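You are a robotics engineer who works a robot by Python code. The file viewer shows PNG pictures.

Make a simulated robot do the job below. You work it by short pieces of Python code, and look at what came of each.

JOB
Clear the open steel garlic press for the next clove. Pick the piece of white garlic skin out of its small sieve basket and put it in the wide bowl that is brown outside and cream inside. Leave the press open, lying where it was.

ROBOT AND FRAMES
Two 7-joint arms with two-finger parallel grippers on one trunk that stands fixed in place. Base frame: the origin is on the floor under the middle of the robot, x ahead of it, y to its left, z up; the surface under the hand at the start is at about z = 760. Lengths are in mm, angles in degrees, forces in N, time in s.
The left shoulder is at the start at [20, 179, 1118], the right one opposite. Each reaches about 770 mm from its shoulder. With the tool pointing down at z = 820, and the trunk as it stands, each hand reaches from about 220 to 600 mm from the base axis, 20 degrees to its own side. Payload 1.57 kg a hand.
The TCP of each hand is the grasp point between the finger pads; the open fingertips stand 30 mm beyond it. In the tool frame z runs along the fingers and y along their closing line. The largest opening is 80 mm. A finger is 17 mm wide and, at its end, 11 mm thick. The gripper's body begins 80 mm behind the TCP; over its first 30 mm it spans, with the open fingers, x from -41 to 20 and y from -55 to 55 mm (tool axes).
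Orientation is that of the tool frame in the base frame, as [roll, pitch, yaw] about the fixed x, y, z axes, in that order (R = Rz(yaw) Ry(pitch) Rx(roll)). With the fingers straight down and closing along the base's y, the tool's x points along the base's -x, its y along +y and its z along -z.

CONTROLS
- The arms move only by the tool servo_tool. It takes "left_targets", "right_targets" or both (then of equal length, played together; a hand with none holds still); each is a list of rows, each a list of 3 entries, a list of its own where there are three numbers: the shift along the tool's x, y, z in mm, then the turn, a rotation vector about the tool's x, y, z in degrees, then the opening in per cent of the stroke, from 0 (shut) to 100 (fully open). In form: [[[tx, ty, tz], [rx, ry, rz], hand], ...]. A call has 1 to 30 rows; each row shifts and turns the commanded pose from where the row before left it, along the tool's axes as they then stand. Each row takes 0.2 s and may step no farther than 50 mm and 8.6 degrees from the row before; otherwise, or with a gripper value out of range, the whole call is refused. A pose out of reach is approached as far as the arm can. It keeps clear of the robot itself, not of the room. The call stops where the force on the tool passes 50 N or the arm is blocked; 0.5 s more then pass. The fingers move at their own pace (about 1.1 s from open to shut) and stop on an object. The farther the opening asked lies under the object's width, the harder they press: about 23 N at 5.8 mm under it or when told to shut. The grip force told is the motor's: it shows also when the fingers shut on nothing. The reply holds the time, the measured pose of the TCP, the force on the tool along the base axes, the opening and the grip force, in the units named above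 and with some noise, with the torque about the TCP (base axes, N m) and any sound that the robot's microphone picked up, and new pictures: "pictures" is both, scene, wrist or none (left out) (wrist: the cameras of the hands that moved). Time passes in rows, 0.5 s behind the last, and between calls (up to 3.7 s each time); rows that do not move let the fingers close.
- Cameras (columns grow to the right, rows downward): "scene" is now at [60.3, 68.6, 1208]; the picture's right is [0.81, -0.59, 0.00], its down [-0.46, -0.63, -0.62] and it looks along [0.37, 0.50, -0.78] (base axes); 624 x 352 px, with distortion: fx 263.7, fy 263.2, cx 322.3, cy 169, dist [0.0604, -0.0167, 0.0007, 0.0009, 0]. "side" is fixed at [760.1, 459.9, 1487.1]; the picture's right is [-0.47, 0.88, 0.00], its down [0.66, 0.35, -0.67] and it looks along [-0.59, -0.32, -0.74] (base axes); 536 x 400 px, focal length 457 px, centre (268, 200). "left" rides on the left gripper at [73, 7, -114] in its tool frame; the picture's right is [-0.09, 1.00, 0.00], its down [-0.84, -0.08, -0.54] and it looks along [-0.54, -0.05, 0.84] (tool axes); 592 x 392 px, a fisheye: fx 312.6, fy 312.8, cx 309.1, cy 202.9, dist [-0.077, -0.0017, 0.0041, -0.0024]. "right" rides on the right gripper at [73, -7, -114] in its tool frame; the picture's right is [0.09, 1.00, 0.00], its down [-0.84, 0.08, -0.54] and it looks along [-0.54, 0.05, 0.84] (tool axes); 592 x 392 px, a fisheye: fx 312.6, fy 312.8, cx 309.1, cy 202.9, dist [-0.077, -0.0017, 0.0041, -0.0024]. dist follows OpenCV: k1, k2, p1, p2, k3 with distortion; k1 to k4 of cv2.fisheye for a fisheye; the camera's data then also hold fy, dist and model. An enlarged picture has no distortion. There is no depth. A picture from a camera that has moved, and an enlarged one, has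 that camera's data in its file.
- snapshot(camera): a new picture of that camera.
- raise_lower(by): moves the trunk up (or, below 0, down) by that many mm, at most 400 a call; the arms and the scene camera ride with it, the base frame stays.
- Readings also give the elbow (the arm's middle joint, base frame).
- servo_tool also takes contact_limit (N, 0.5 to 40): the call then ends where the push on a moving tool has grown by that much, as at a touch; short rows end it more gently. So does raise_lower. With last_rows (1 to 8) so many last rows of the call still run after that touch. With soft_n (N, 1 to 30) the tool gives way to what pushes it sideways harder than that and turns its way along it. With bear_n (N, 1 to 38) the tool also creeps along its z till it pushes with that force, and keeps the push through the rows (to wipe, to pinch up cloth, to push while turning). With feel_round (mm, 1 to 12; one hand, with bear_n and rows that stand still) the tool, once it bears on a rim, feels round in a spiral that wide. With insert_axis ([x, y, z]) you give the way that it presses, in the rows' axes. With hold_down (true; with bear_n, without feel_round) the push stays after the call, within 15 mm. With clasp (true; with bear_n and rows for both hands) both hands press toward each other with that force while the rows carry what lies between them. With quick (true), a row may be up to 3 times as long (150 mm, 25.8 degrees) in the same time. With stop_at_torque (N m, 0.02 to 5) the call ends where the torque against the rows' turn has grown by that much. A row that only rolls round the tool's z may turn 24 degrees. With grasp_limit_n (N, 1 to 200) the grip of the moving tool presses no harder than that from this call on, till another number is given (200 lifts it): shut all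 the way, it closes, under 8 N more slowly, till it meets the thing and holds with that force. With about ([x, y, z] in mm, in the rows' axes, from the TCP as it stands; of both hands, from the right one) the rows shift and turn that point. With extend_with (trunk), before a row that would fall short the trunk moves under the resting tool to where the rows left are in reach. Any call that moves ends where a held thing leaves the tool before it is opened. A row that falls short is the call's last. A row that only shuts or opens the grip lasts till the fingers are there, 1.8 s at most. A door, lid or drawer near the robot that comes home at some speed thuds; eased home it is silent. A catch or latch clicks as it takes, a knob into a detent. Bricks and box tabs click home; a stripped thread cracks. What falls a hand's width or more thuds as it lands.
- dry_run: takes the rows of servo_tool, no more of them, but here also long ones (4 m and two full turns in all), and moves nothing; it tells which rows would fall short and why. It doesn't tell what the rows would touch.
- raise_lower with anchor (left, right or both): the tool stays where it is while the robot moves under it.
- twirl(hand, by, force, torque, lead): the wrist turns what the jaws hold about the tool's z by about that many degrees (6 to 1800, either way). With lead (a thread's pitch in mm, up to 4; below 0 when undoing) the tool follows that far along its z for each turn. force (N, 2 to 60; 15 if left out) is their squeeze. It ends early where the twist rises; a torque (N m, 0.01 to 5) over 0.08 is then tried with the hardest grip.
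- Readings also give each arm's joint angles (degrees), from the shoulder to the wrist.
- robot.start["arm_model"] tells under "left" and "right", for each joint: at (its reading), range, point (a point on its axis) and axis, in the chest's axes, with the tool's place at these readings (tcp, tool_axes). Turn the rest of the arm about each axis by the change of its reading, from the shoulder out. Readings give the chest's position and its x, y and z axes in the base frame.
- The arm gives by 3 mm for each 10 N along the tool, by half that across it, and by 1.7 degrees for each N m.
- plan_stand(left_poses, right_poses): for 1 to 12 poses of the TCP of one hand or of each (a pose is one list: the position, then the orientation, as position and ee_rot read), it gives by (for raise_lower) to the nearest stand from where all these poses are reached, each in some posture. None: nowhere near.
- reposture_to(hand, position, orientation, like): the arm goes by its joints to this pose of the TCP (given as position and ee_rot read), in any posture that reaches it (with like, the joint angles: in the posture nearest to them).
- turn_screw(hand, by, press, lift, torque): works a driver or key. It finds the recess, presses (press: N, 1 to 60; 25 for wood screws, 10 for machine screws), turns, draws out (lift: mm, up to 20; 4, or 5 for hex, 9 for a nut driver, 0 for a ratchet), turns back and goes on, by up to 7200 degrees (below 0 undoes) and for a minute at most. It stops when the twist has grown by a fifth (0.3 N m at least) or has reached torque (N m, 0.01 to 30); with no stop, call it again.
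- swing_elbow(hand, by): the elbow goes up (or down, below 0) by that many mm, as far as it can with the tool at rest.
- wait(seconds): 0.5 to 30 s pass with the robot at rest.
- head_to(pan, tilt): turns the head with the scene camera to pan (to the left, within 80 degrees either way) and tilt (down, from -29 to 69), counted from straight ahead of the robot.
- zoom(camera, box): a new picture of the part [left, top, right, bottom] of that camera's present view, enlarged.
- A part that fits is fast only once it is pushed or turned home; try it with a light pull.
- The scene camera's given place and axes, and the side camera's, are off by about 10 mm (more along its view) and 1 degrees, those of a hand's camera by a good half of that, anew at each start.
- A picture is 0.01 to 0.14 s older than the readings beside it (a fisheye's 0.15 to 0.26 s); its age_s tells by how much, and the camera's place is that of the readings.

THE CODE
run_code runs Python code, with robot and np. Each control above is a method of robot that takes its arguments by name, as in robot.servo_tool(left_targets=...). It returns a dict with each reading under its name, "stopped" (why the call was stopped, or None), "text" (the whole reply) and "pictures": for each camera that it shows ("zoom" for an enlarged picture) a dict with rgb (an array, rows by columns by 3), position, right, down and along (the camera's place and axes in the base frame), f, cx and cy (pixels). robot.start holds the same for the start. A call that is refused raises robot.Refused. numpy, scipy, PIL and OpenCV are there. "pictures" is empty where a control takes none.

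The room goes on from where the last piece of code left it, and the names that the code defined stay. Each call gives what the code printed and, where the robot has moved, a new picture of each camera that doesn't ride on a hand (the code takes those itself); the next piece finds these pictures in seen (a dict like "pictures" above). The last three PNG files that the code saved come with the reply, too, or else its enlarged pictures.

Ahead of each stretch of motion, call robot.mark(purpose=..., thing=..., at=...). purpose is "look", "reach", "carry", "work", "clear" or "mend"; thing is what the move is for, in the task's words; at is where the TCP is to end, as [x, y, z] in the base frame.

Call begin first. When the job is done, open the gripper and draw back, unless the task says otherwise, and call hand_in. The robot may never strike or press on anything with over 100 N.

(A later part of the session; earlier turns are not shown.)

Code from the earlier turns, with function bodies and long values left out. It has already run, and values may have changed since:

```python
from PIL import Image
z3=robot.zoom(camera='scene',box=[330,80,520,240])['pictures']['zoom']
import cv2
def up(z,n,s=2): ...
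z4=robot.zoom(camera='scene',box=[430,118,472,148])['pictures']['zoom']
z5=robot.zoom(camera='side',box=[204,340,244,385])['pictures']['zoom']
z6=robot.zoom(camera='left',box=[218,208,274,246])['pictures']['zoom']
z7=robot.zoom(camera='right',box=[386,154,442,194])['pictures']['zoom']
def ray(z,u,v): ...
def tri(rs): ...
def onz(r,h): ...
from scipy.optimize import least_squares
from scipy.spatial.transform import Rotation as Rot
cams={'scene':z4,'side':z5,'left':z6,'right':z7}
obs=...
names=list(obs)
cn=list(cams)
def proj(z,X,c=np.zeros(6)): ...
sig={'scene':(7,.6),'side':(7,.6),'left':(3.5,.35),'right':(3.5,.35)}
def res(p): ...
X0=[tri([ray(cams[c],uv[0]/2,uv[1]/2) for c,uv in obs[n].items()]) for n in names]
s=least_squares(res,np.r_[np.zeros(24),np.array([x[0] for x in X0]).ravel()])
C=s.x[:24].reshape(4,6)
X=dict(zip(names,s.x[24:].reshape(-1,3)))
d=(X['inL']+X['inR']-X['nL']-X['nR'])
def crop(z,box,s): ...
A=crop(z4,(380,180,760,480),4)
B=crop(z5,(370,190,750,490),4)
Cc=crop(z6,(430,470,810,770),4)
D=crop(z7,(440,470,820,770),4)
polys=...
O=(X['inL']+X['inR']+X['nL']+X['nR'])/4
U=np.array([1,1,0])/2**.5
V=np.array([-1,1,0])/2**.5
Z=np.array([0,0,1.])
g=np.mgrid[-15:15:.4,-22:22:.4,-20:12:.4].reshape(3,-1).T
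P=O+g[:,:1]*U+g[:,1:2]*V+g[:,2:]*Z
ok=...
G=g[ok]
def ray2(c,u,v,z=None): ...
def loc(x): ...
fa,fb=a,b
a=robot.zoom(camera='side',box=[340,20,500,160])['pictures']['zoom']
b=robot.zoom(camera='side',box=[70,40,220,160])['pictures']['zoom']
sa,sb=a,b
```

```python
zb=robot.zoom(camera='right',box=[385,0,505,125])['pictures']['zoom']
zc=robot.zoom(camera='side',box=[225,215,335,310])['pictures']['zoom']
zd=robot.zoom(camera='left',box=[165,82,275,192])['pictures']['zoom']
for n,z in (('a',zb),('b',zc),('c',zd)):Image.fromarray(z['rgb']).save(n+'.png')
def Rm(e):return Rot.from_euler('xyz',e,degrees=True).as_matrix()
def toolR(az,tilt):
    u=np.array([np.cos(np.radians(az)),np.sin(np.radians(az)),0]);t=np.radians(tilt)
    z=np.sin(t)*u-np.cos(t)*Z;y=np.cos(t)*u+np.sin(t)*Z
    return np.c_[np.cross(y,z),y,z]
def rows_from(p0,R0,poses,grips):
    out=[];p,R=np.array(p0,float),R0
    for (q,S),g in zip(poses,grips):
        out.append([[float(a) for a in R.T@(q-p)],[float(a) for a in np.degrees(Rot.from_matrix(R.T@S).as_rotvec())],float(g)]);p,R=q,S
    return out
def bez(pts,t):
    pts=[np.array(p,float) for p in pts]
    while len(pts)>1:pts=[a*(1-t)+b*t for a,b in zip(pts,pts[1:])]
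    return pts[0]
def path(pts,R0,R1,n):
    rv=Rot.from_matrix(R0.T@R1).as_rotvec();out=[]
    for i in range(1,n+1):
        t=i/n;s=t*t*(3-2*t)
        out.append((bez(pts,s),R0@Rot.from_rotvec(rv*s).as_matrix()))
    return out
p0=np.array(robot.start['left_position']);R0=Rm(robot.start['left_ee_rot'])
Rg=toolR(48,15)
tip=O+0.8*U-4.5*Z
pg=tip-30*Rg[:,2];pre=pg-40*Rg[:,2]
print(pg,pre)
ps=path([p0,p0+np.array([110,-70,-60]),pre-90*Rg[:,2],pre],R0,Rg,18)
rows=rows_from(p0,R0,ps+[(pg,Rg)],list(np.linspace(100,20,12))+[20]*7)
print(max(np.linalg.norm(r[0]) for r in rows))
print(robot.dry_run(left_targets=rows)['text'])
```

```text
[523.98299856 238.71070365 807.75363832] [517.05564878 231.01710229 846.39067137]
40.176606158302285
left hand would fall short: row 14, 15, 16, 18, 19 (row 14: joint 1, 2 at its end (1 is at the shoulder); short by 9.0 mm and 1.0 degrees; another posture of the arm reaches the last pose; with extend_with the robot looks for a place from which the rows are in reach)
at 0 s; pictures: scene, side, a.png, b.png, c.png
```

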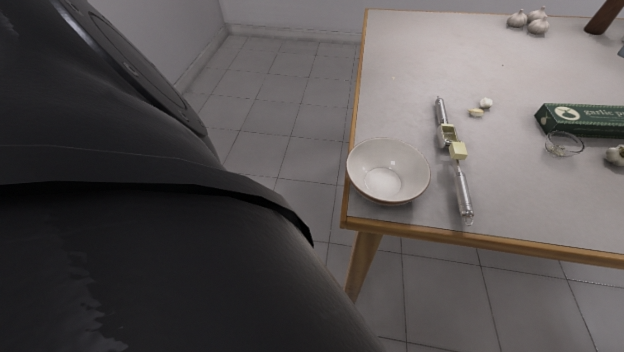

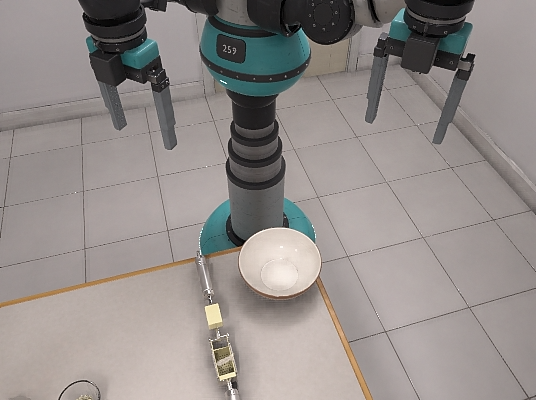

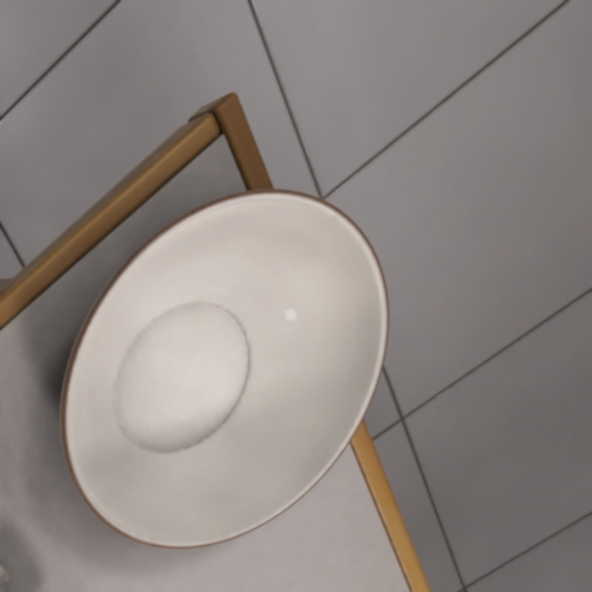

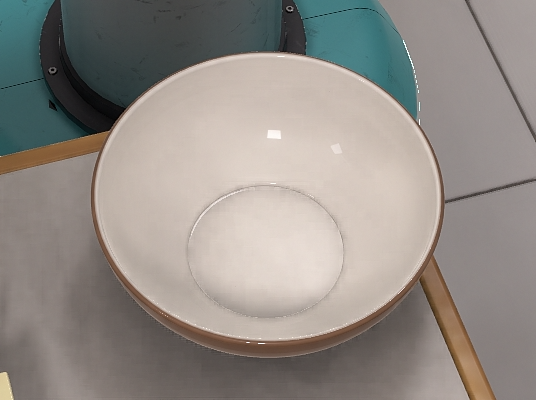

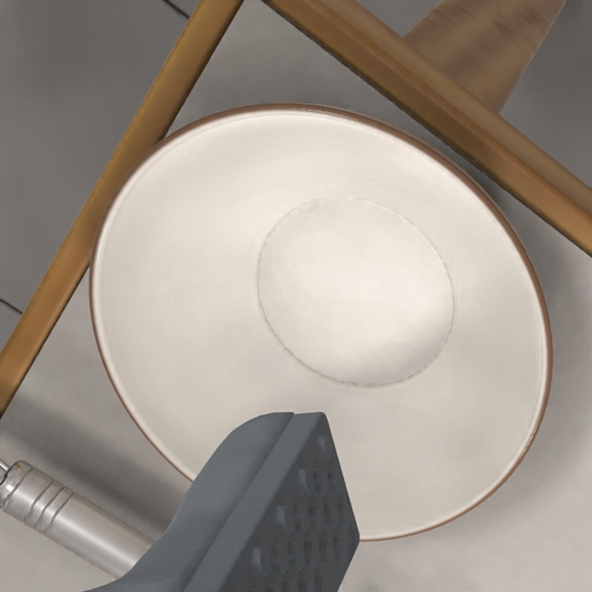

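```python
print('bowl bottom',tri([ray2('right',184,376,zb),ray2('side',266,251,zc),ray2('left',356,292,zd)]))
print('bowl rim',tri([ray2('right',225,368,zb),ray2('side',268,198,zc),ray2('left',321,322,zd)]))
AM=robot.start['arm_model']['left'];q0=np.array(AM['at']);rng=np.array(AM['range'])
def fk(q,h=1118.5):
    R=np.eye(3);t=np.zeros(3);pts=[]
    for i in range(7):
        a=np.array(AM['axis'][i]);a=a/np.linalg.norm(a);p=np.array(AM['point'][i]);pts.append(R@p+t+[0,0,h])
        Ri=Rot.from_rotvec(a*np.radians(q[i]-q0[i])).as_matrix()
        t=t+R@(p-Ri@p);R=R@Ri
    return R@np.array(AM['tcp'])+t+[0,0,h],R@np.array(AM['tool_axes']).T,pts
def ik(p,R,qs,w=0.003):
    def f(q):
        a,b,_=fk(q);return np.r_[a-p,300*Rot.from_matrix(b.T@R).as_rotvec(),w*(q-qs)]
    s=least_squares(f,np.clip(qs,rng[:,0]+1,rng[:,1]-1),bounds=(rng[:,0],rng[:,1]));return s.x,np.linalg.norm(s.fun[:6])
rs=np.random.RandomState(0);sol=[]
for i in range(25):
    qs=q0 if i==0 else rs.uniform(rng[:,0],rng[:,1])
    q,e=ik(pg,Rg,qs)
    if e<1:sol.append(q);print(i,q.round(),fk(q)[2][3].round())
for n in (18,29):
  for nm,pts in {'a':[p0,p0+np.array([110,-70,-60]),pre-90*Rg[:,2],pre],'straight':[p0,pre-60*Rg[:,2],pre],'downfirst':[p0,p0+np.array([0,0,-200]),pre-90*Rg[:,2],pre],'fwd':[p0,p0+np.array([200,-100,0]),pre-150*Rg[:,2],pre]}.items():
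    ps=path(pts,R0,Rg,n)
    rows=rows_from(p0,R0,ps+[(pg,Rg)],[20]*(n+1))
    print(n,nm,robot.dry_run(left_targets=rows)['text'])
```

```text
bowl bottom (array([332.6, 241.2, 767.4]), [1.1, 1.3, 0.4])
bowl rim (array([328.8, 240.9, 806.5]), [3.8, 3.4, 1.2])
1 [  50.   27.  -39.   74. -148.  100.  161.] [240. 294. 963.]
2 [  63.   36.  -66.   74. -128.   89.  172.] [ 250.  327. 1015.]
3 [ 42.  -2.   6.  74. 164. 104. 128.] [234. 174. 919.]
4 [106. -19. 147.  74.  46.  35. 110.] [ 296.  100. 1174.]
7 [ 51. -23.  42.  74. -51. -90. -73.] [248.  83. 963.]
9 [  42.   -3.    8.   74.  -18. -104.  -53.] [235. 169. 920.]
11 [104. -22. 140.  74.  55.  38. 105.] [ 294.   87. 1163.]
12 [ 54.  31. -49.  74.  40. -96. -15.] [243. 310. 982.]
14 [ 103.  -23.  138.   74. -122.  -39.  -76.] [ 293.   83. 1159.]
16 [ 43.  -7.  14.  74. 155. 102. 123.] [236. 150. 924.]
17 [103. -23. 138.  74.  58.  39. 104.] [ 293.   83. 1159.]
18 [ 65.  36. -68.  74.  54. -88.  -7.] [ 251.  329. 1020.]
19 [  42.   -6.   13.   74.  -24. -102.  -57.] [236. 153. 923.]
20 [  49.   26.  -37.   74.   31. -100.  -20.] [239. 292. 960.]
22 [105. -21. 143.  74.  52.  37. 107.] [ 295.   92. 1167.]
24 [  45.   19.  -24.   74.   18. -104.  -28.] [235. 264. 939.]
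18 a left hand would fall short: row 14, 15, 16, 17, 19 (row 14: joint 1, 2 at its end (1 is at the shoulder); short by 7.0 mm and 1.0 degrees; another posture of the arm reaches the last pose; with extend_with the robot looks for a place from which the rows are in reach)
18 straight left hand would fall short: row 13, 14, 15, 17, 19 (row 13: joint 1, 2 at its end (1 is at the shoulder); short by 8.0 mm and 1.0 degrees; another posture of the arm reaches the last pose; with extend_with the robot looks for a place from which the rows are in reach)
18 downfirst left hand would fall short: row 14, 15, 16, 17, 19 (row 14: joint 1, 2 at its end (1 is at the shoulder); short by 4.0 mm and 0.0 degrees; another posture of the arm reaches the last pose; with extend_with the robot looks for a place from which the rows are in reach)
18 fwd left hand would fall short: row 15, 16, 17, 19 (row 15: joint 1, 2 at its end (1 is at the shoulder); short by 24.0 mm and 2.0 degrees; another posture of the arm reaches the last pose; with extend_with the robot looks for a place from which the rows are in reach)
29 a left hand would fall short: row 23, 24, 25, 27, 30 (row 23: joint 1, 2 at its end (1 is at the shoulder); short by 13.0 mm and 2.0 degrees; another posture of the arm reaches the last pose; with extend_with the robot looks for a place from which the rows are in reach)
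29 straight left hand would fall short: row 21, 22, 23, 25, 30 (row 21: joint 1, 2 at its end (1 is at the shoulder); short by 9.0 mm and 2.0 degrees; another posture of the arm reaches the last pose; with extend_with the robot looks for a place from which the rows are in reach)
29 downfirst left hand would fall short: row 23, 24, 25, 27, 30 (row 23: joint 1, 2 at its end (1 is at the shoulder); short by 9.0 mm and 1.0 degrees; another posture of the arm reaches the last pose; with extend_with the robot looks for a place from which the rows are in reach)
29 fwd left hand would fall short: row 23, 24, 25, 26, 27, 30 (row 23: joint 1, 2 at its end (1 is at the shoulder); short by 8.0 mm and 1.0 degrees; another posture of the arm reaches the last pose; with extend_with the robot looks for a place from which the rows are in reach)
at 0 s; pictures: scene, side
```

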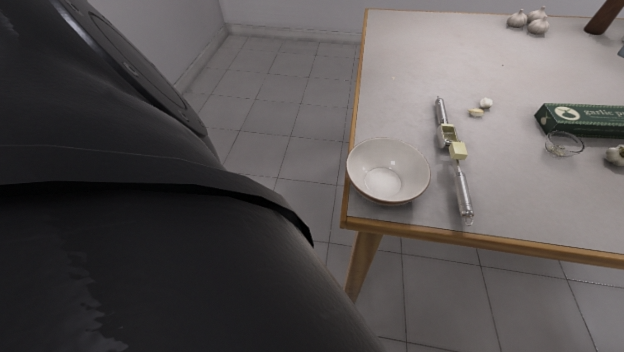

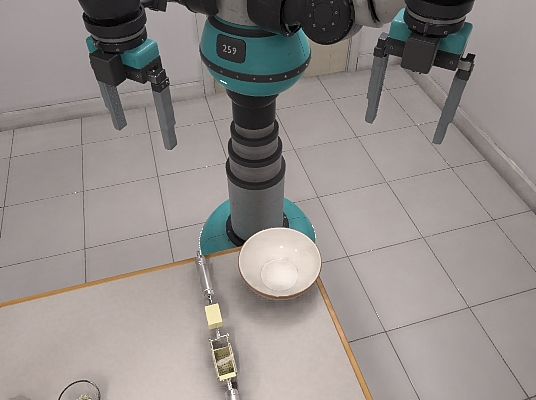

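```python
hi=pg-130*Rg[:,2];print(hi)
for qs in ([65,36,-68,74,54,-88,-7],[80,40,-80,80,70,-85,0],[60,36,-50,80,50,-95,-10]):
    qh,e=ik(hi,Rg,np.array(qs,float));print(qh.round(),e)
    for t in np.linspace(0,1,7):
        a,b,pts=fk(q0+(qh-q0)*t);print('  ',a.round(),b[:,2].round(2),pts[3].round(), np.linalg.norm(np.cross(a-p0,(hi-p0)/np.linalg.norm(hi-p0))).round())
for az,tl in ((48,15),(48,0),(60,0)):
    q,e=ik(np.array([333,241,806.]),toolR(az,tl),np.array([65,36,-68,74,54,-88,-7.]));print(az,tl,q.round(),e,fk(q)[2][3].round())
n=22
for nm,pts in {'d1':[p0,p0+np.array([0,0,-170]),p0+np.array([0,-20,-200]),pre-120*Rg[:,2],pre],'d2':[p0,p0+np.array([0,60,-170]),p0+np.array([60,0,-200]),pre-120*Rg[:,2],pre]}.items():
    ps=path(pts,R0,Rg,n)
    rows=rows_from(p0,R0,ps+[(pg,Rg)],[20]*(n+1))
    print(n,nm,robot.dry_run(left_targets=rows)['text'])
```

```text
[501.46911176 213.70649922 933.32399574]
[  75.   38.  -64.   87.   61. -106.   -2.] 7.057373270825417e-05
   [ 254.  382. 1130.] [ 0. -0. -1.] [   3.  436. 1257.] 1.0
   [ 273.  417. 1076.] [ 0.04 -0.09 -0.99] [  13.  462. 1192.] 63.0
   [ 307.  421. 1015.] [ 0.04 -0.15 -0.99] [  44.  470. 1132.] 106.0
   [352. 395. 962.] [ 0.02 -0.16 -0.99] [  93.  461. 1085.] 121.0
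   [403. 346. 928.] [ 0.01 -0.1  -0.99] [ 151.  433. 1057.] 105.0
   [455. 283. 918.] [ 0.05  0.02 -1.  ] [ 210.  391. 1052.] 64.0
   [501. 214. 933.] [ 0.17  0.19 -0.97] [ 261.  337. 1068.] 0.0
[ 86.  40. -81.  87.  72. -97.   2.] 3.815450412625539e-05
   [ 254.  382. 1130.] [ 0. -0. -1.] [   3.  436. 1257.] 1.0
   [ 273.  414. 1073.] [ 0.04 -0.12 -0.99] [  10.  462. 1192.] 63.0
   [ 308.  412. 1010.] [ 0.05 -0.21 -0.98] [  41.  471. 1134.] 102.0
   [354. 379. 958.] [ 0.02 -0.23 -0.97] [  92.  462. 1092.] 112.0
   [406. 326. 926.] [ 0.01 -0.16 -0.99] [ 152.  436. 1073.] 94.0
   [455. 268. 917.] [ 0.04 -0.02 -1.  ] [ 211.  397. 1079.] 55.0
   [501. 214. 933.] [ 0.17  0.19 -0.97] [ 260.  347. 1107.] 0.0
[  68.   34.  -52.   87.   52. -113.   -6.] 5.002803726450477e-05
   [ 254.  382. 1130.] [ 0. -0. -1.] [   3.  436. 1257.] 1.0
   [ 274.  420. 1077.] [ 0.04 -0.07 -1.  ] [  15.  463. 1190.] 64.0
   [ 308.  428. 1017.] [ 0.04 -0.11 -0.99] [  48.  470. 1127.] 109.0
   [352. 405. 964.] [ 0.03 -0.11 -0.99] [  96.  459. 1076.] 127.0
   [404. 357. 928.] [ 0.02 -0.06 -1.  ] [ 153.  428. 1043.] 113.0
   [456. 291. 917.] [ 0.06  0.04 -1.  ] [ 212.  382. 1031.] 70.0
   [501. 214. 933.] [ 0.17  0.19 -0.97] [ 262.  323. 1039.] 0.0
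48 15 [ 52.  63. -71. 128.  53. -93.  20.] 0.00021664986274550442 [ 149.  426. 1028.]
48 0 [ 53.  65. -68. 119.  71. -87.   9.] 0.00018795071315076036 [ 144.  432. 1039.]
60 0 [ 52.  65. -67. 119.  71. -87.  21.] 0.00020638393884954862 [ 143.  432. 1038.]
22 d1 every row is in reach
22 d2 every row is in reach
at 0 s; pictures: scene, side
```

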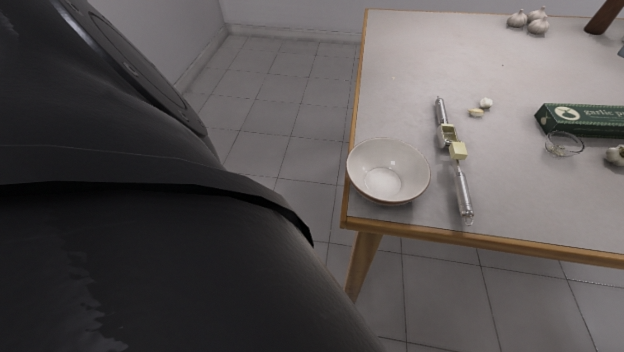

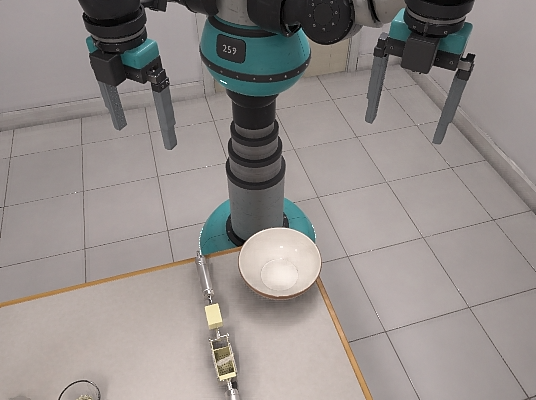

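```python
n=22
ps=path([p0,p0+np.array([0,0,-170]),p0+np.array([0,-20,-200]),pre-120*Rg[:,2],pre],R0,Rg,n)
gr=list(np.linspace(100,17.5,15)[1:])+[17.5]*(n-14)
rows=rows_from(p0,R0,ps,gr)
print(max(np.linalg.norm(r[0]) for r in rows))
full=rows_from(p0,R0,ps+[(pg,Rg),(pg+[0,0,100],Rg),(np.array([333,241,900.]),toolR(48,0)),(np.array([333,241,806.]),toolR(48,0))],gr+[17.5]*4)
t=robot.dry_run(left_targets=full)['text'];print(t)
if 'every row' in t:
    robot.mark(purpose='reach',thing='piece of white garlic skin',at=[float(a) for a in pg])
    r=robot.servo_tool(left_targets=rows,pictures='wrist');print(r['text'])
    up(r['pictures']['left'],'a.png')
```

```text
35.33399573369896
left hand would fall short: row 19, 20, 21, 22, 23, 24 (row 19: joint 1, 2 at its end (1 is at the shoulder); short by 16.0 mm and 2.0 degrees; another posture of the arm reaches the last pose; with extend_with the robot looks for a place from which the rows are in reach)
at 0 s; pictures: scene, side
```

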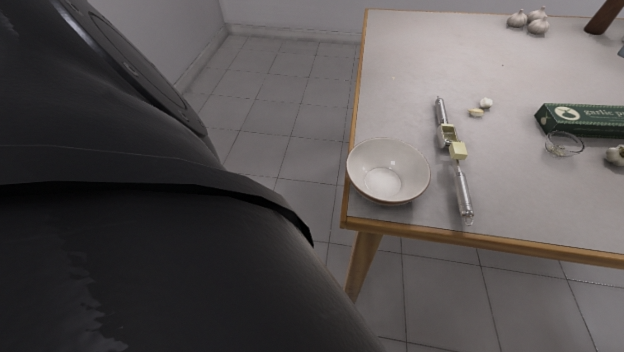

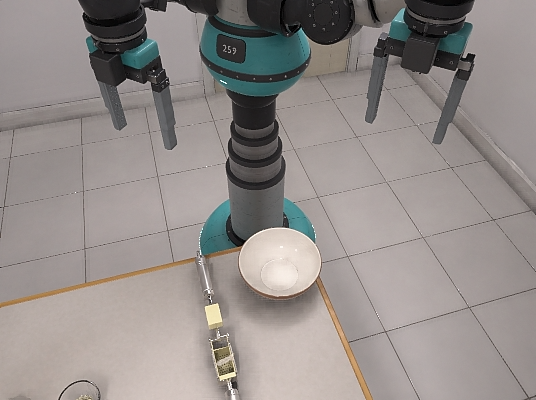

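```python
hi=pg-115*Rg[:,2]
qh,e=ik(hi,Rg,np.array([76,39,-72,84,64,-95,0.]));print(qh.round(),e)
print(min(fk(q0+(qh-q0)*t)[0][2] for t in np.linspace(0,1,21)))
robot.mark(purpose='reach',thing='piece of white garlic skin',at=[float(a) for a in pg])
r=robot.reposture_to(hand='left',position=[float(a) for a in hi],orientation=[float(a) for a in Rot.from_matrix(Rg).as_euler('xyz',degrees=True)],like=[float(a) for a in qh])
print(r['text']);print(hi,Rot.from_matrix(Rg).as_euler('xyz',degrees=True))
r1=robot.snapshot(camera='left');up(r1['pictures']['left'],'a.png');print(r1['text'])
```

```text
[  79.   39.  -72.   86.   65. -100.   -0.] 1.385031492620667e-05
906.0134861927557
time: 3.2
left_position: [504.7, 215.8, 917.3]
left_ee_rot: [164.9, 0.1, 138.2]
left_force: [-0.2, 0.5, -0.3]
left_ft_torque: [0.01, 0.0, 0.02]
left_gripper_width: 80.5
left_grip_force: 0.3
left_joint angles: [79.3, 39.4, -73.0, 86.2, 65.7, -99.8, 0.4]
left_elbow: [258.9, 341.6, 1079.6]
right_position: [397.2, 54.5, 1093.6]
right_ee_rot: [-180.0, -0.1, -180.0]
right_force: [0.2, 0.5, -0.3]
right_ft_torque: [0.0, -0.03, 0.02]
right_gripper_width: 79.7
right_grip_force: 0.0
right_joint angles: [109.5, 5.9, -80.0, 74.3, -73.9, 106.3, -107.5]
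right_elbow: [296.9, -181.4, 1221.2]
trunk travel left (down, up): [-172.0, 398.0]
chest position: [-0.0, 0.2, 1118.2]
chest axes: [[1.0, 0.0, 0.0], [0.0, 1.0, -0.0001], [0.0, 0.0001, 1.0]]
head pan, tilt: [53.7, 51.5]
[504.06686793 216.59159973 918.83510834] [1.65000000e+02 1.27222187e-14 1.38000000e+02]
taken
at 3 s; pictures: scene, side, a.png
```

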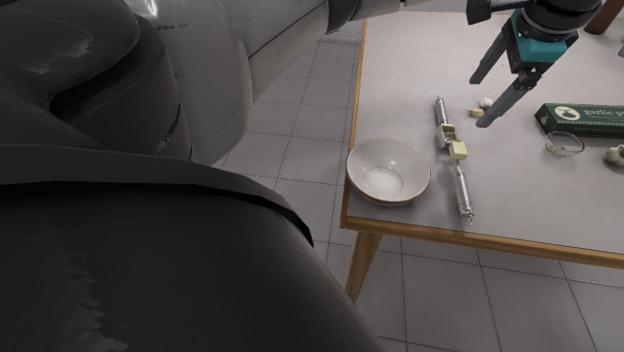

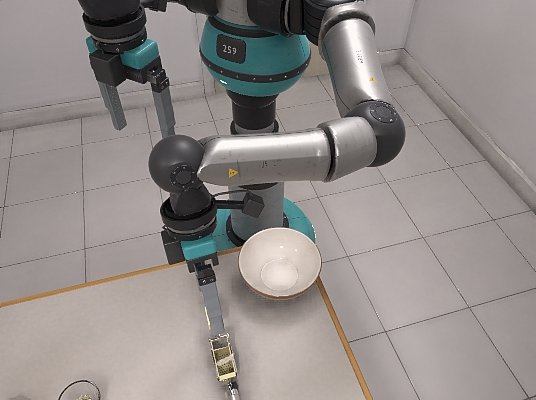

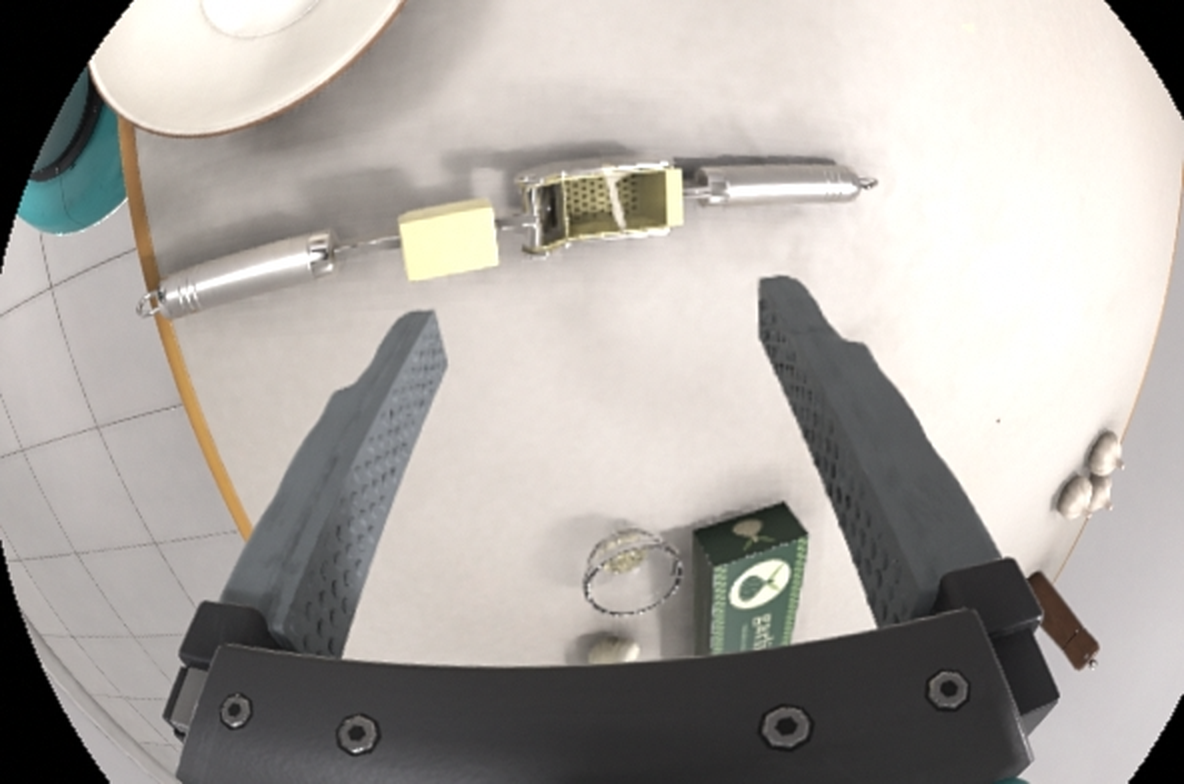

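```python
rh=r
h1=robot.zoom(camera='left',box=[255,55,350,150])['pictures']['zoom']
h2=robot.zoom(camera='scene',box=[420,68,530,148])['pictures']['zoom']
h3=robot.zoom(camera='side',box=[185,310,255,385])['pictures']['zoom']
up(h1,'a.png');up(h2,'b.png');up(h3,'c.png')
print({k:v for k,v in h1.items() if k!='rgb'});print({k:v for k,v in h2.items() if k!='rgb'})
for n in names:print(n,(proj(h1,X[n])*2).round())
```

```text
{'position': array([ 433.6,  247.5, 1030.5]), 'right': array([0.7104, 0.6543, 0.2595]), 'down': array([ 0.4778, -0.719 ,  0.5047]), 'along': array([ 0.5168, -0.2345, -0.8234]), 'f': 1649.3, 'cx': 335.5, 'cy': 874.3, 'age_s': 0.203}
{'position': array([  60.3,   68.6, 1207.7]), 'right': array([ 0.8059, -0.592 ,  0.    ]), 'down': array([-0.4632, -0.6306, -0.6227]), 'along': array([ 0.3687,  0.5019, -0.7824]), 'f': 1166.7, 'cx': -346.0, 'cy': 440.9, 'age_s': 0.021}
lipL [1033.  542.]
lipR [1029.  867.]
inL [955. 553.]
inR [952. 875.]
nL [391. 618.]
nR [419. 936.]
skL [602. 524.]
skR [715. 922.]
at 3 s; pictures: a.png, b.png, c.png
```

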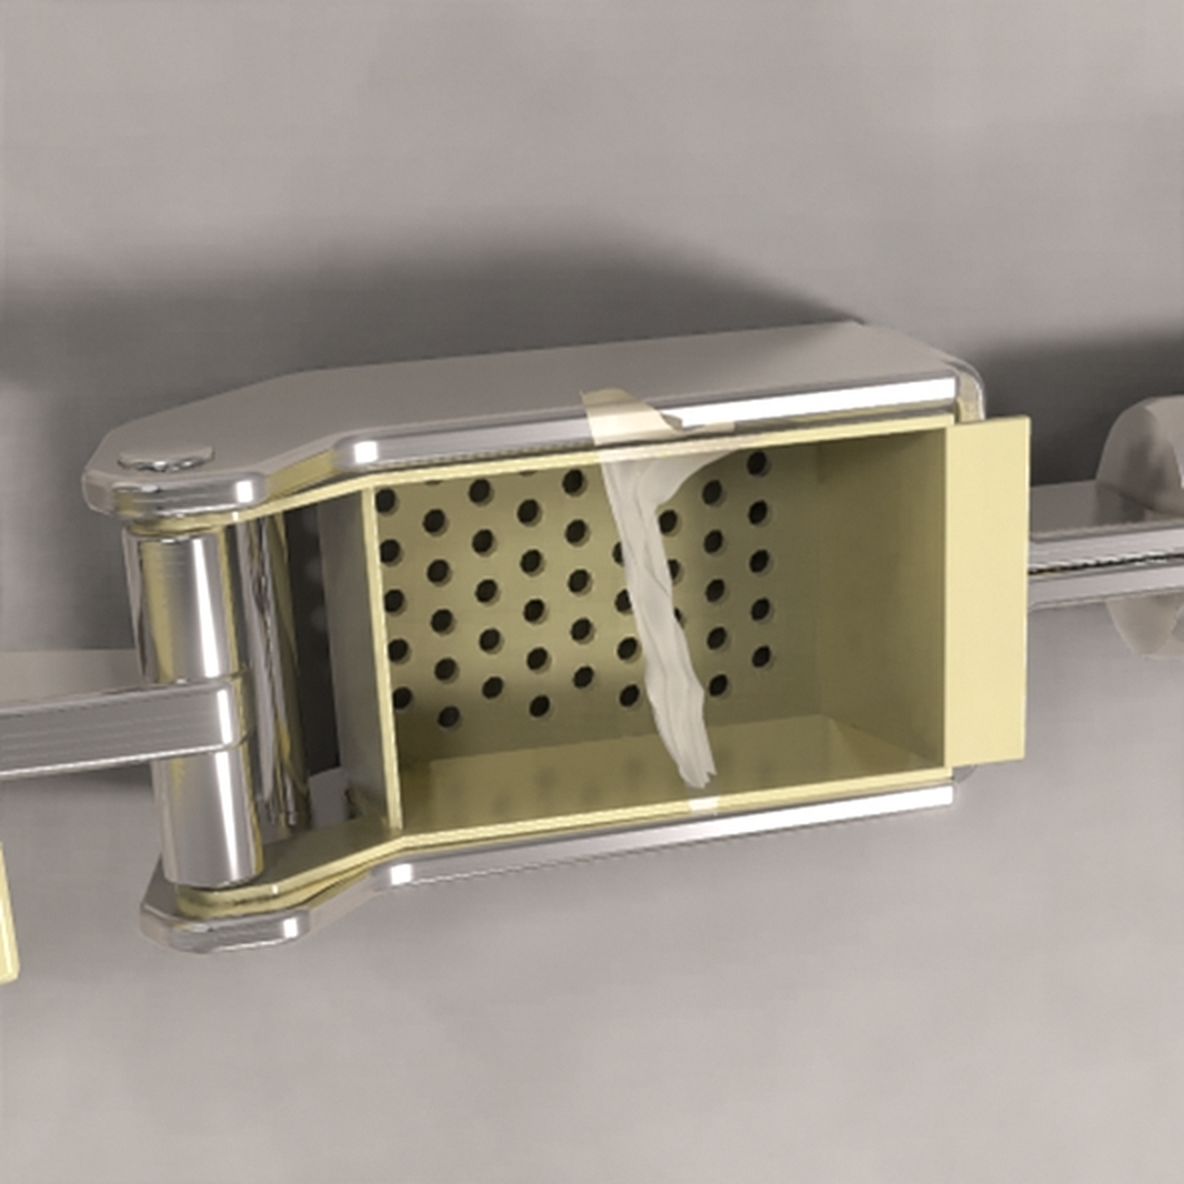

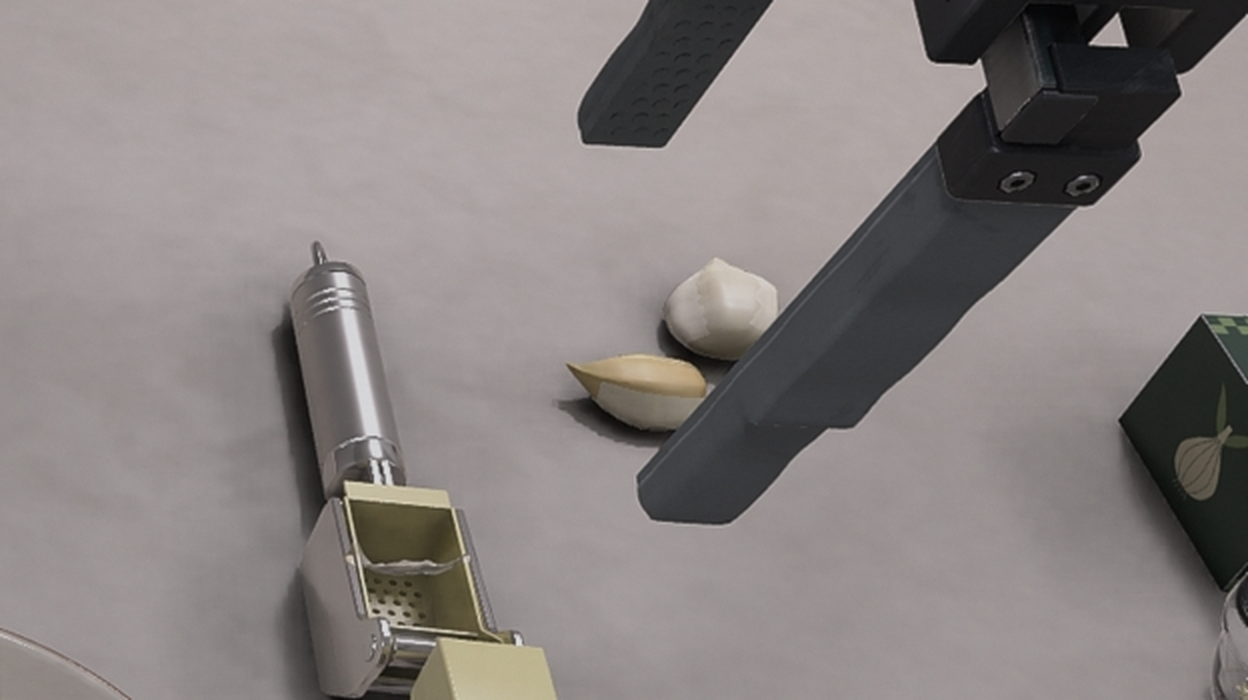

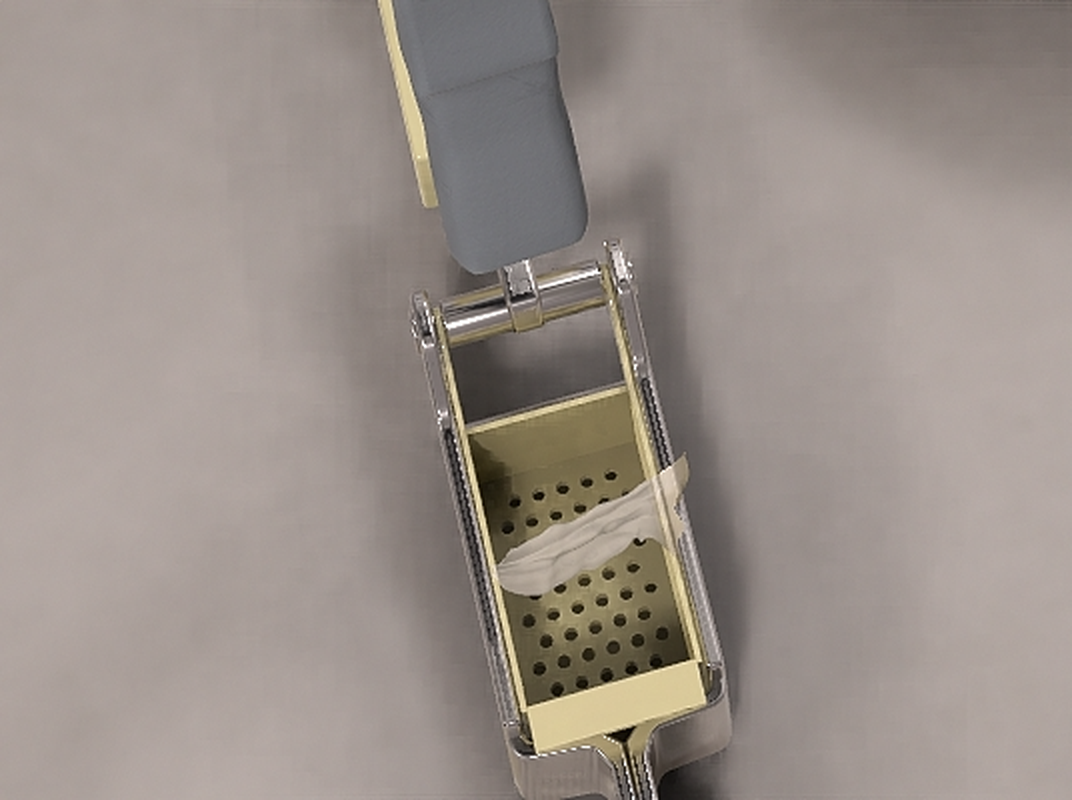

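```python
pL0,RL0=p0,R0;pR0,RR0=np.array(robot.start['right_position']),Rm(robot.start['right_ee_rot'])
pH,RH=np.array(rh['left_position']),Rm(rh['left_ee_rot'])
def proj3(z,Xp,c):
    B=np.c_[z['right'],z['down'],z['along']]
    d=Rot.from_rotvec(np.radians(c[3:])).inv().apply((np.array(Xp)-z['position'])@B-c[:3])
    return np.array([z['cx']+z['f']*d[...,0]/d[...,2],z['cy']+z['f']*d[...,1]/d[...,2]])
OB=[]
for n in names:
    for c,uv in obs[n].items():OB.append((n,c,cams[c],np.array(uv)/2,1.0 if n[:2]!='sk' else 2))
for n,uv in dict(lipL=(1031,417),lipR=(1025,758),inL=(946,428),inR=(945,766),nL=(374,488),nR=(402,836),skL=(580,392)).items():OB.append((n,'left',h1,np.array(uv)/2,1.5))
for c,z,uv in [('right',zb,(184,376)),('side',zc,(266,251)),('left',zd,(356,292)),('scene',z3,(225,222))]:OB.append(('bowl',c,z,np.array(uv),2.0))
FT=[('left',fa,(362,178),pL0,RL0,(1,-40.2)),('left',fa,(405,322),pL0,RL0,(-1,-40.2)),('left',fb,(159,183),pL0,RL0,(1,40.2)),('left',fb,(153,338),pL0,RL0,(-1,40.2)),
('scene',h2,(291,72),pH,RH,(1,40.2)),('scene',h2,(332.5,74),pH,RH,(-1,40.2)),('scene',h2,(318.5,239),pH,RH,(1,-40.2)),
('side',sa,(131,297),pL0,RL0,(-1,-40.2)),('side',sa,(143,277.5),pL0,RL0,(1,-40.2)),('side',sa,(303,351.5),pL0,RL0,(-1,40.2)),
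('side',sb,(184.5,302),pR0,RR0,(-1,-39.9)),('side',sb,(208.5,282.5),pR0,RR0,(1,-39.9)),('side',sb,(334,361),pR0,RR0,(-1,39.9)),
('side',h3,(264,129),pH,RH,(0,46))]
def fit():
    global C3,X3,hw
    nm=sorted({o[0] for o in OB})
    def res(p,show=False):
        Cc=p[:24].reshape(4,6);w=p[24];Xs=dict(zip(nm,p[25:].reshape(-1,3)));r=[]
        for n,c,z,uv,s in OB:
            e=proj3(z,Xs[n],Cc[cn.index(c)])-uv;r+=list(e/s)
            if show and np.abs(e).max()>2.5:print(n,c,e.round(1))
        for c,z,uv,pp,RR,(sx,y) in FT:
            Xp=pp+RR@np.array([sx*w,y,30]);e=(proj3(z,Xp,Cc[cn.index(c)])-uv)*((Xp-z['position'])@z['along'])/z['f'];r+=list(e/(0.3 if c=='left' else .7))
            if show:print('tip',c,e.round(1))
        for i,c in enumerate(cn):
            s=(np.array([6,6,12]),.6) if i<2 else (np.array([3.5,3.5,7]),.4)
            r+=list(Cc[i,:3]/s[0])+list(Cc[i,3:]/s[1])
        r.append((w-8)/1);return np.array(r)
    x0=np.array([X.get(n,[333,241,767]) for n in nm]).ravel()
    s=least_squares(res,np.r_[np.zeros(24),8,x0]);res(s.x,True)
    C3=s.x[:24].reshape(4,6);hw=s.x[24];X3=dict(zip(nm,s.x[25:].reshape(-1,3)))
    np.set_printoptions(suppress=True);print(C3.round(2),hw,s.cost)
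    for n in nm:print(n,X3[n].round(1))
    O3=(X3['inL']+X3['inR']+X3['nL']+X3['nR'])/4;d=(X3['inL']+X3['inR']-X3['nL']-X3['nR'])/2
    print('O',O3.round(1),'az',np.degrees(np.arctan2(d[1],d[0])),np.linalg.norm(d),np.linalg.norm(X3['inL']-X3['inR']));return O3
O3=fit()
```

```text
skL scene [1.7 3.4]
nR left [-0.3 -4.2]
bowl scene [-2.6  1.5]
tip left [ 0.1 -0. ]
tip left [-0.1  0.1]
tip left [-0.   0.2]
tip left [-0.   0.1]
tip scene [0.2 0.2]
tip scene [-0.3  0.3]
tip scene [-0.3 -0.5]
tip side [ 1.2 -0.7]
tip side [ 1.1 -0.3]
tip side [ 0.2 -1.1]
tip side [0.5 1.7]
tip side [0.7 1.2]
tip side [-0.5  1.2]
tip side [-0.7 -1.4]
[[ 0.67  6.53 29.56 -0.24  0.48  0.02]
 [-4.44 -4.86  2.62  0.27 -0.4  -0.11]
 [ 3.49  4.95  7.99 -0.1   0.61  0.47]
 [ 2.57  2.05 -5.77 -0.12  0.27 -0.01]] 8.080400295270724 49.2419504208315
bowl [337.8 245.9 767.5]
inL [538.9 272.4 784.5]
inR [556.2 254.9 784.8]
lipL [543.2 277.1 784.6]
lipR [561.  259.4 784.8]
nL [508.4 241.5 784.8]
nR [525.7 224.6 784. ]
skL [514.4 256.2 789.8]
skR [541.9 240.2 788. ]
O [532.3 248.4 784.5] az 45.04452691040809 43.237401875360156 24.619757856390272
at 3 s; pictures: none, as the robot has not moved
```

```python
O=O3
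tip=O+0.8*U-5*Z
pg=tip-30*Rg[:,2];pre=pg-18*Rg[:,2]
n=9
ps=path([pH,pre-40*Rg[:,2],pre],RH,Rg,n)
rows=rows_from(pH,RH,ps,list(np.linspace(100,17.5,6)[1:])+[17.5]*(n-5))
robot.mark(purpose='reach',thing='piece of white garlic skin',at=[float(a) for a in pg])
r=robot.servo_tool(left_targets=rows,pictures='wrist');print(r['text']);print(pre)
g1=robot.zoom(camera='left',box=[235,85,365,215])['pictures']['zoom']
g2=robot.zoom(camera='scene',box=[425,108,485,148])['pictures']['zoom']
g3=robot.zoom(camera='side',box=[195,325,250,385])['pictures']['zoom']
up(g1,'a.png');up(g2,'b.png');up(g3,'c.png')
pP,RP=np.array(r['left_position']),Rm(r['left_ee_rot']);wP=r['left_gripper_width']
for c,z in (('left',g1),('scene',g2),('side',g3)):
    print(c,{n:tuple((proj3(z,X3[n],C3[cn.index(c)])*2).round().tolist()) for n in names})
    print([(sx,sy,tuple((proj3(z,pP+RP@np.array([sx*hw,sy*wP/2,30]),C3[cn.index(c)])*2).round().tolist())) for sx in (1,-1) for sy in (1,-1)])
```

```text
time: 5.3
left_position: [523.6, 240.9, 825.9]
left_ee_rot: [165.0, 0.0, 137.8]
left_force: [0.0, 0.0, -0.1]
left_ft_torque: [0.0, -0.01, 0.0]
left_gripper_width: 13.6
left_grip_force: 0.0
left_joint angles: [70.6, 38.0, -75.3, 75.9, 59.8, -87.1, -5.5]
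left_elbow: [255.3, 337.9, 1044.9]
right_position: [397.1, 54.6, 1093.8]
right_ee_rot: [-180.0, -0.1, -180.0]
right_force: [-0.1, 1.1, -0.3]
right_ft_torque: [0.0, -0.03, -0.01]
right_gripper_width: 79.7
right_grip_force: 0.0
right_joint angles: [109.5, 5.9, -80.0, 74.3, -73.9, 106.3, -107.5]
right_elbow: [296.9, -181.4, 1221.2]
left joints allow a turn about the tool's z of: [170.0, -240.0]
trunk travel left (down, up): [-172.0, 398.0]
chest position: [-0.0, 0.2, 1118.2]
chest axes: [[1.0, 0.0, 0.0], [0.0, 1.0, 0.0], [0.0, 0.0, 1.0]]
head pan, tilt: [53.7, 51.5]
[524.56441187 239.68646421 825.87118641]
left {'lipL': (994.0, 378.0), 'lipR': (989.0, 745.0), 'inL': (898.0, 395.0), 'inR': (898.0, 758.0), 'nL': (199.0, 496.0), 'nR': (257.0, 858.0), 'skL': (451.0, 385.0), 'skR': (614.0, 832.0)}
[(1, 1, (663.0, 557.0)), (1, -1, (425.0, 580.0)), (-1, 1, (689.0, 812.0)), (-1, -1, (464.0, 832.0))]
scene {'lipL': (390.0, 266.0), 'lipR': (595.0, 285.0), 'inL': (398.0, 301.0), 'inR': (602.0, 321.0), 'nL': (447.0, 545.0), 'nR': (654.0, 570.0), 'skL': (394.0, 424.0), 'skR': (640.0, 415.0)}
[(1, 1, (483.0, 323.0)), (1, -1, (493.0, 420.0)), (-1, 1, (621.0, 332.0)), (-1, -1, (632.0, 430.0))]
side {'lipL': (715.0, 679.0), 'lipR': (503.0, 740.0), 'inL': (700.0, 628.0), 'inR': (492.0, 685.0), 'nL': (614.0, 284.0), 'nR': (418.0, 344.0), 'skL': (689.0, 365.0), 'skR': (451.0, 508.0)}
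[(1, 1, (632.0, 429.0)), (1, -1, (604.0, 339.0)), (-1, 1, (498.0, 474.0)), (-1, -1, (471.0, 383.0))]
at 5 s; pictures: scene, side, a.png, b.png, c.png
```

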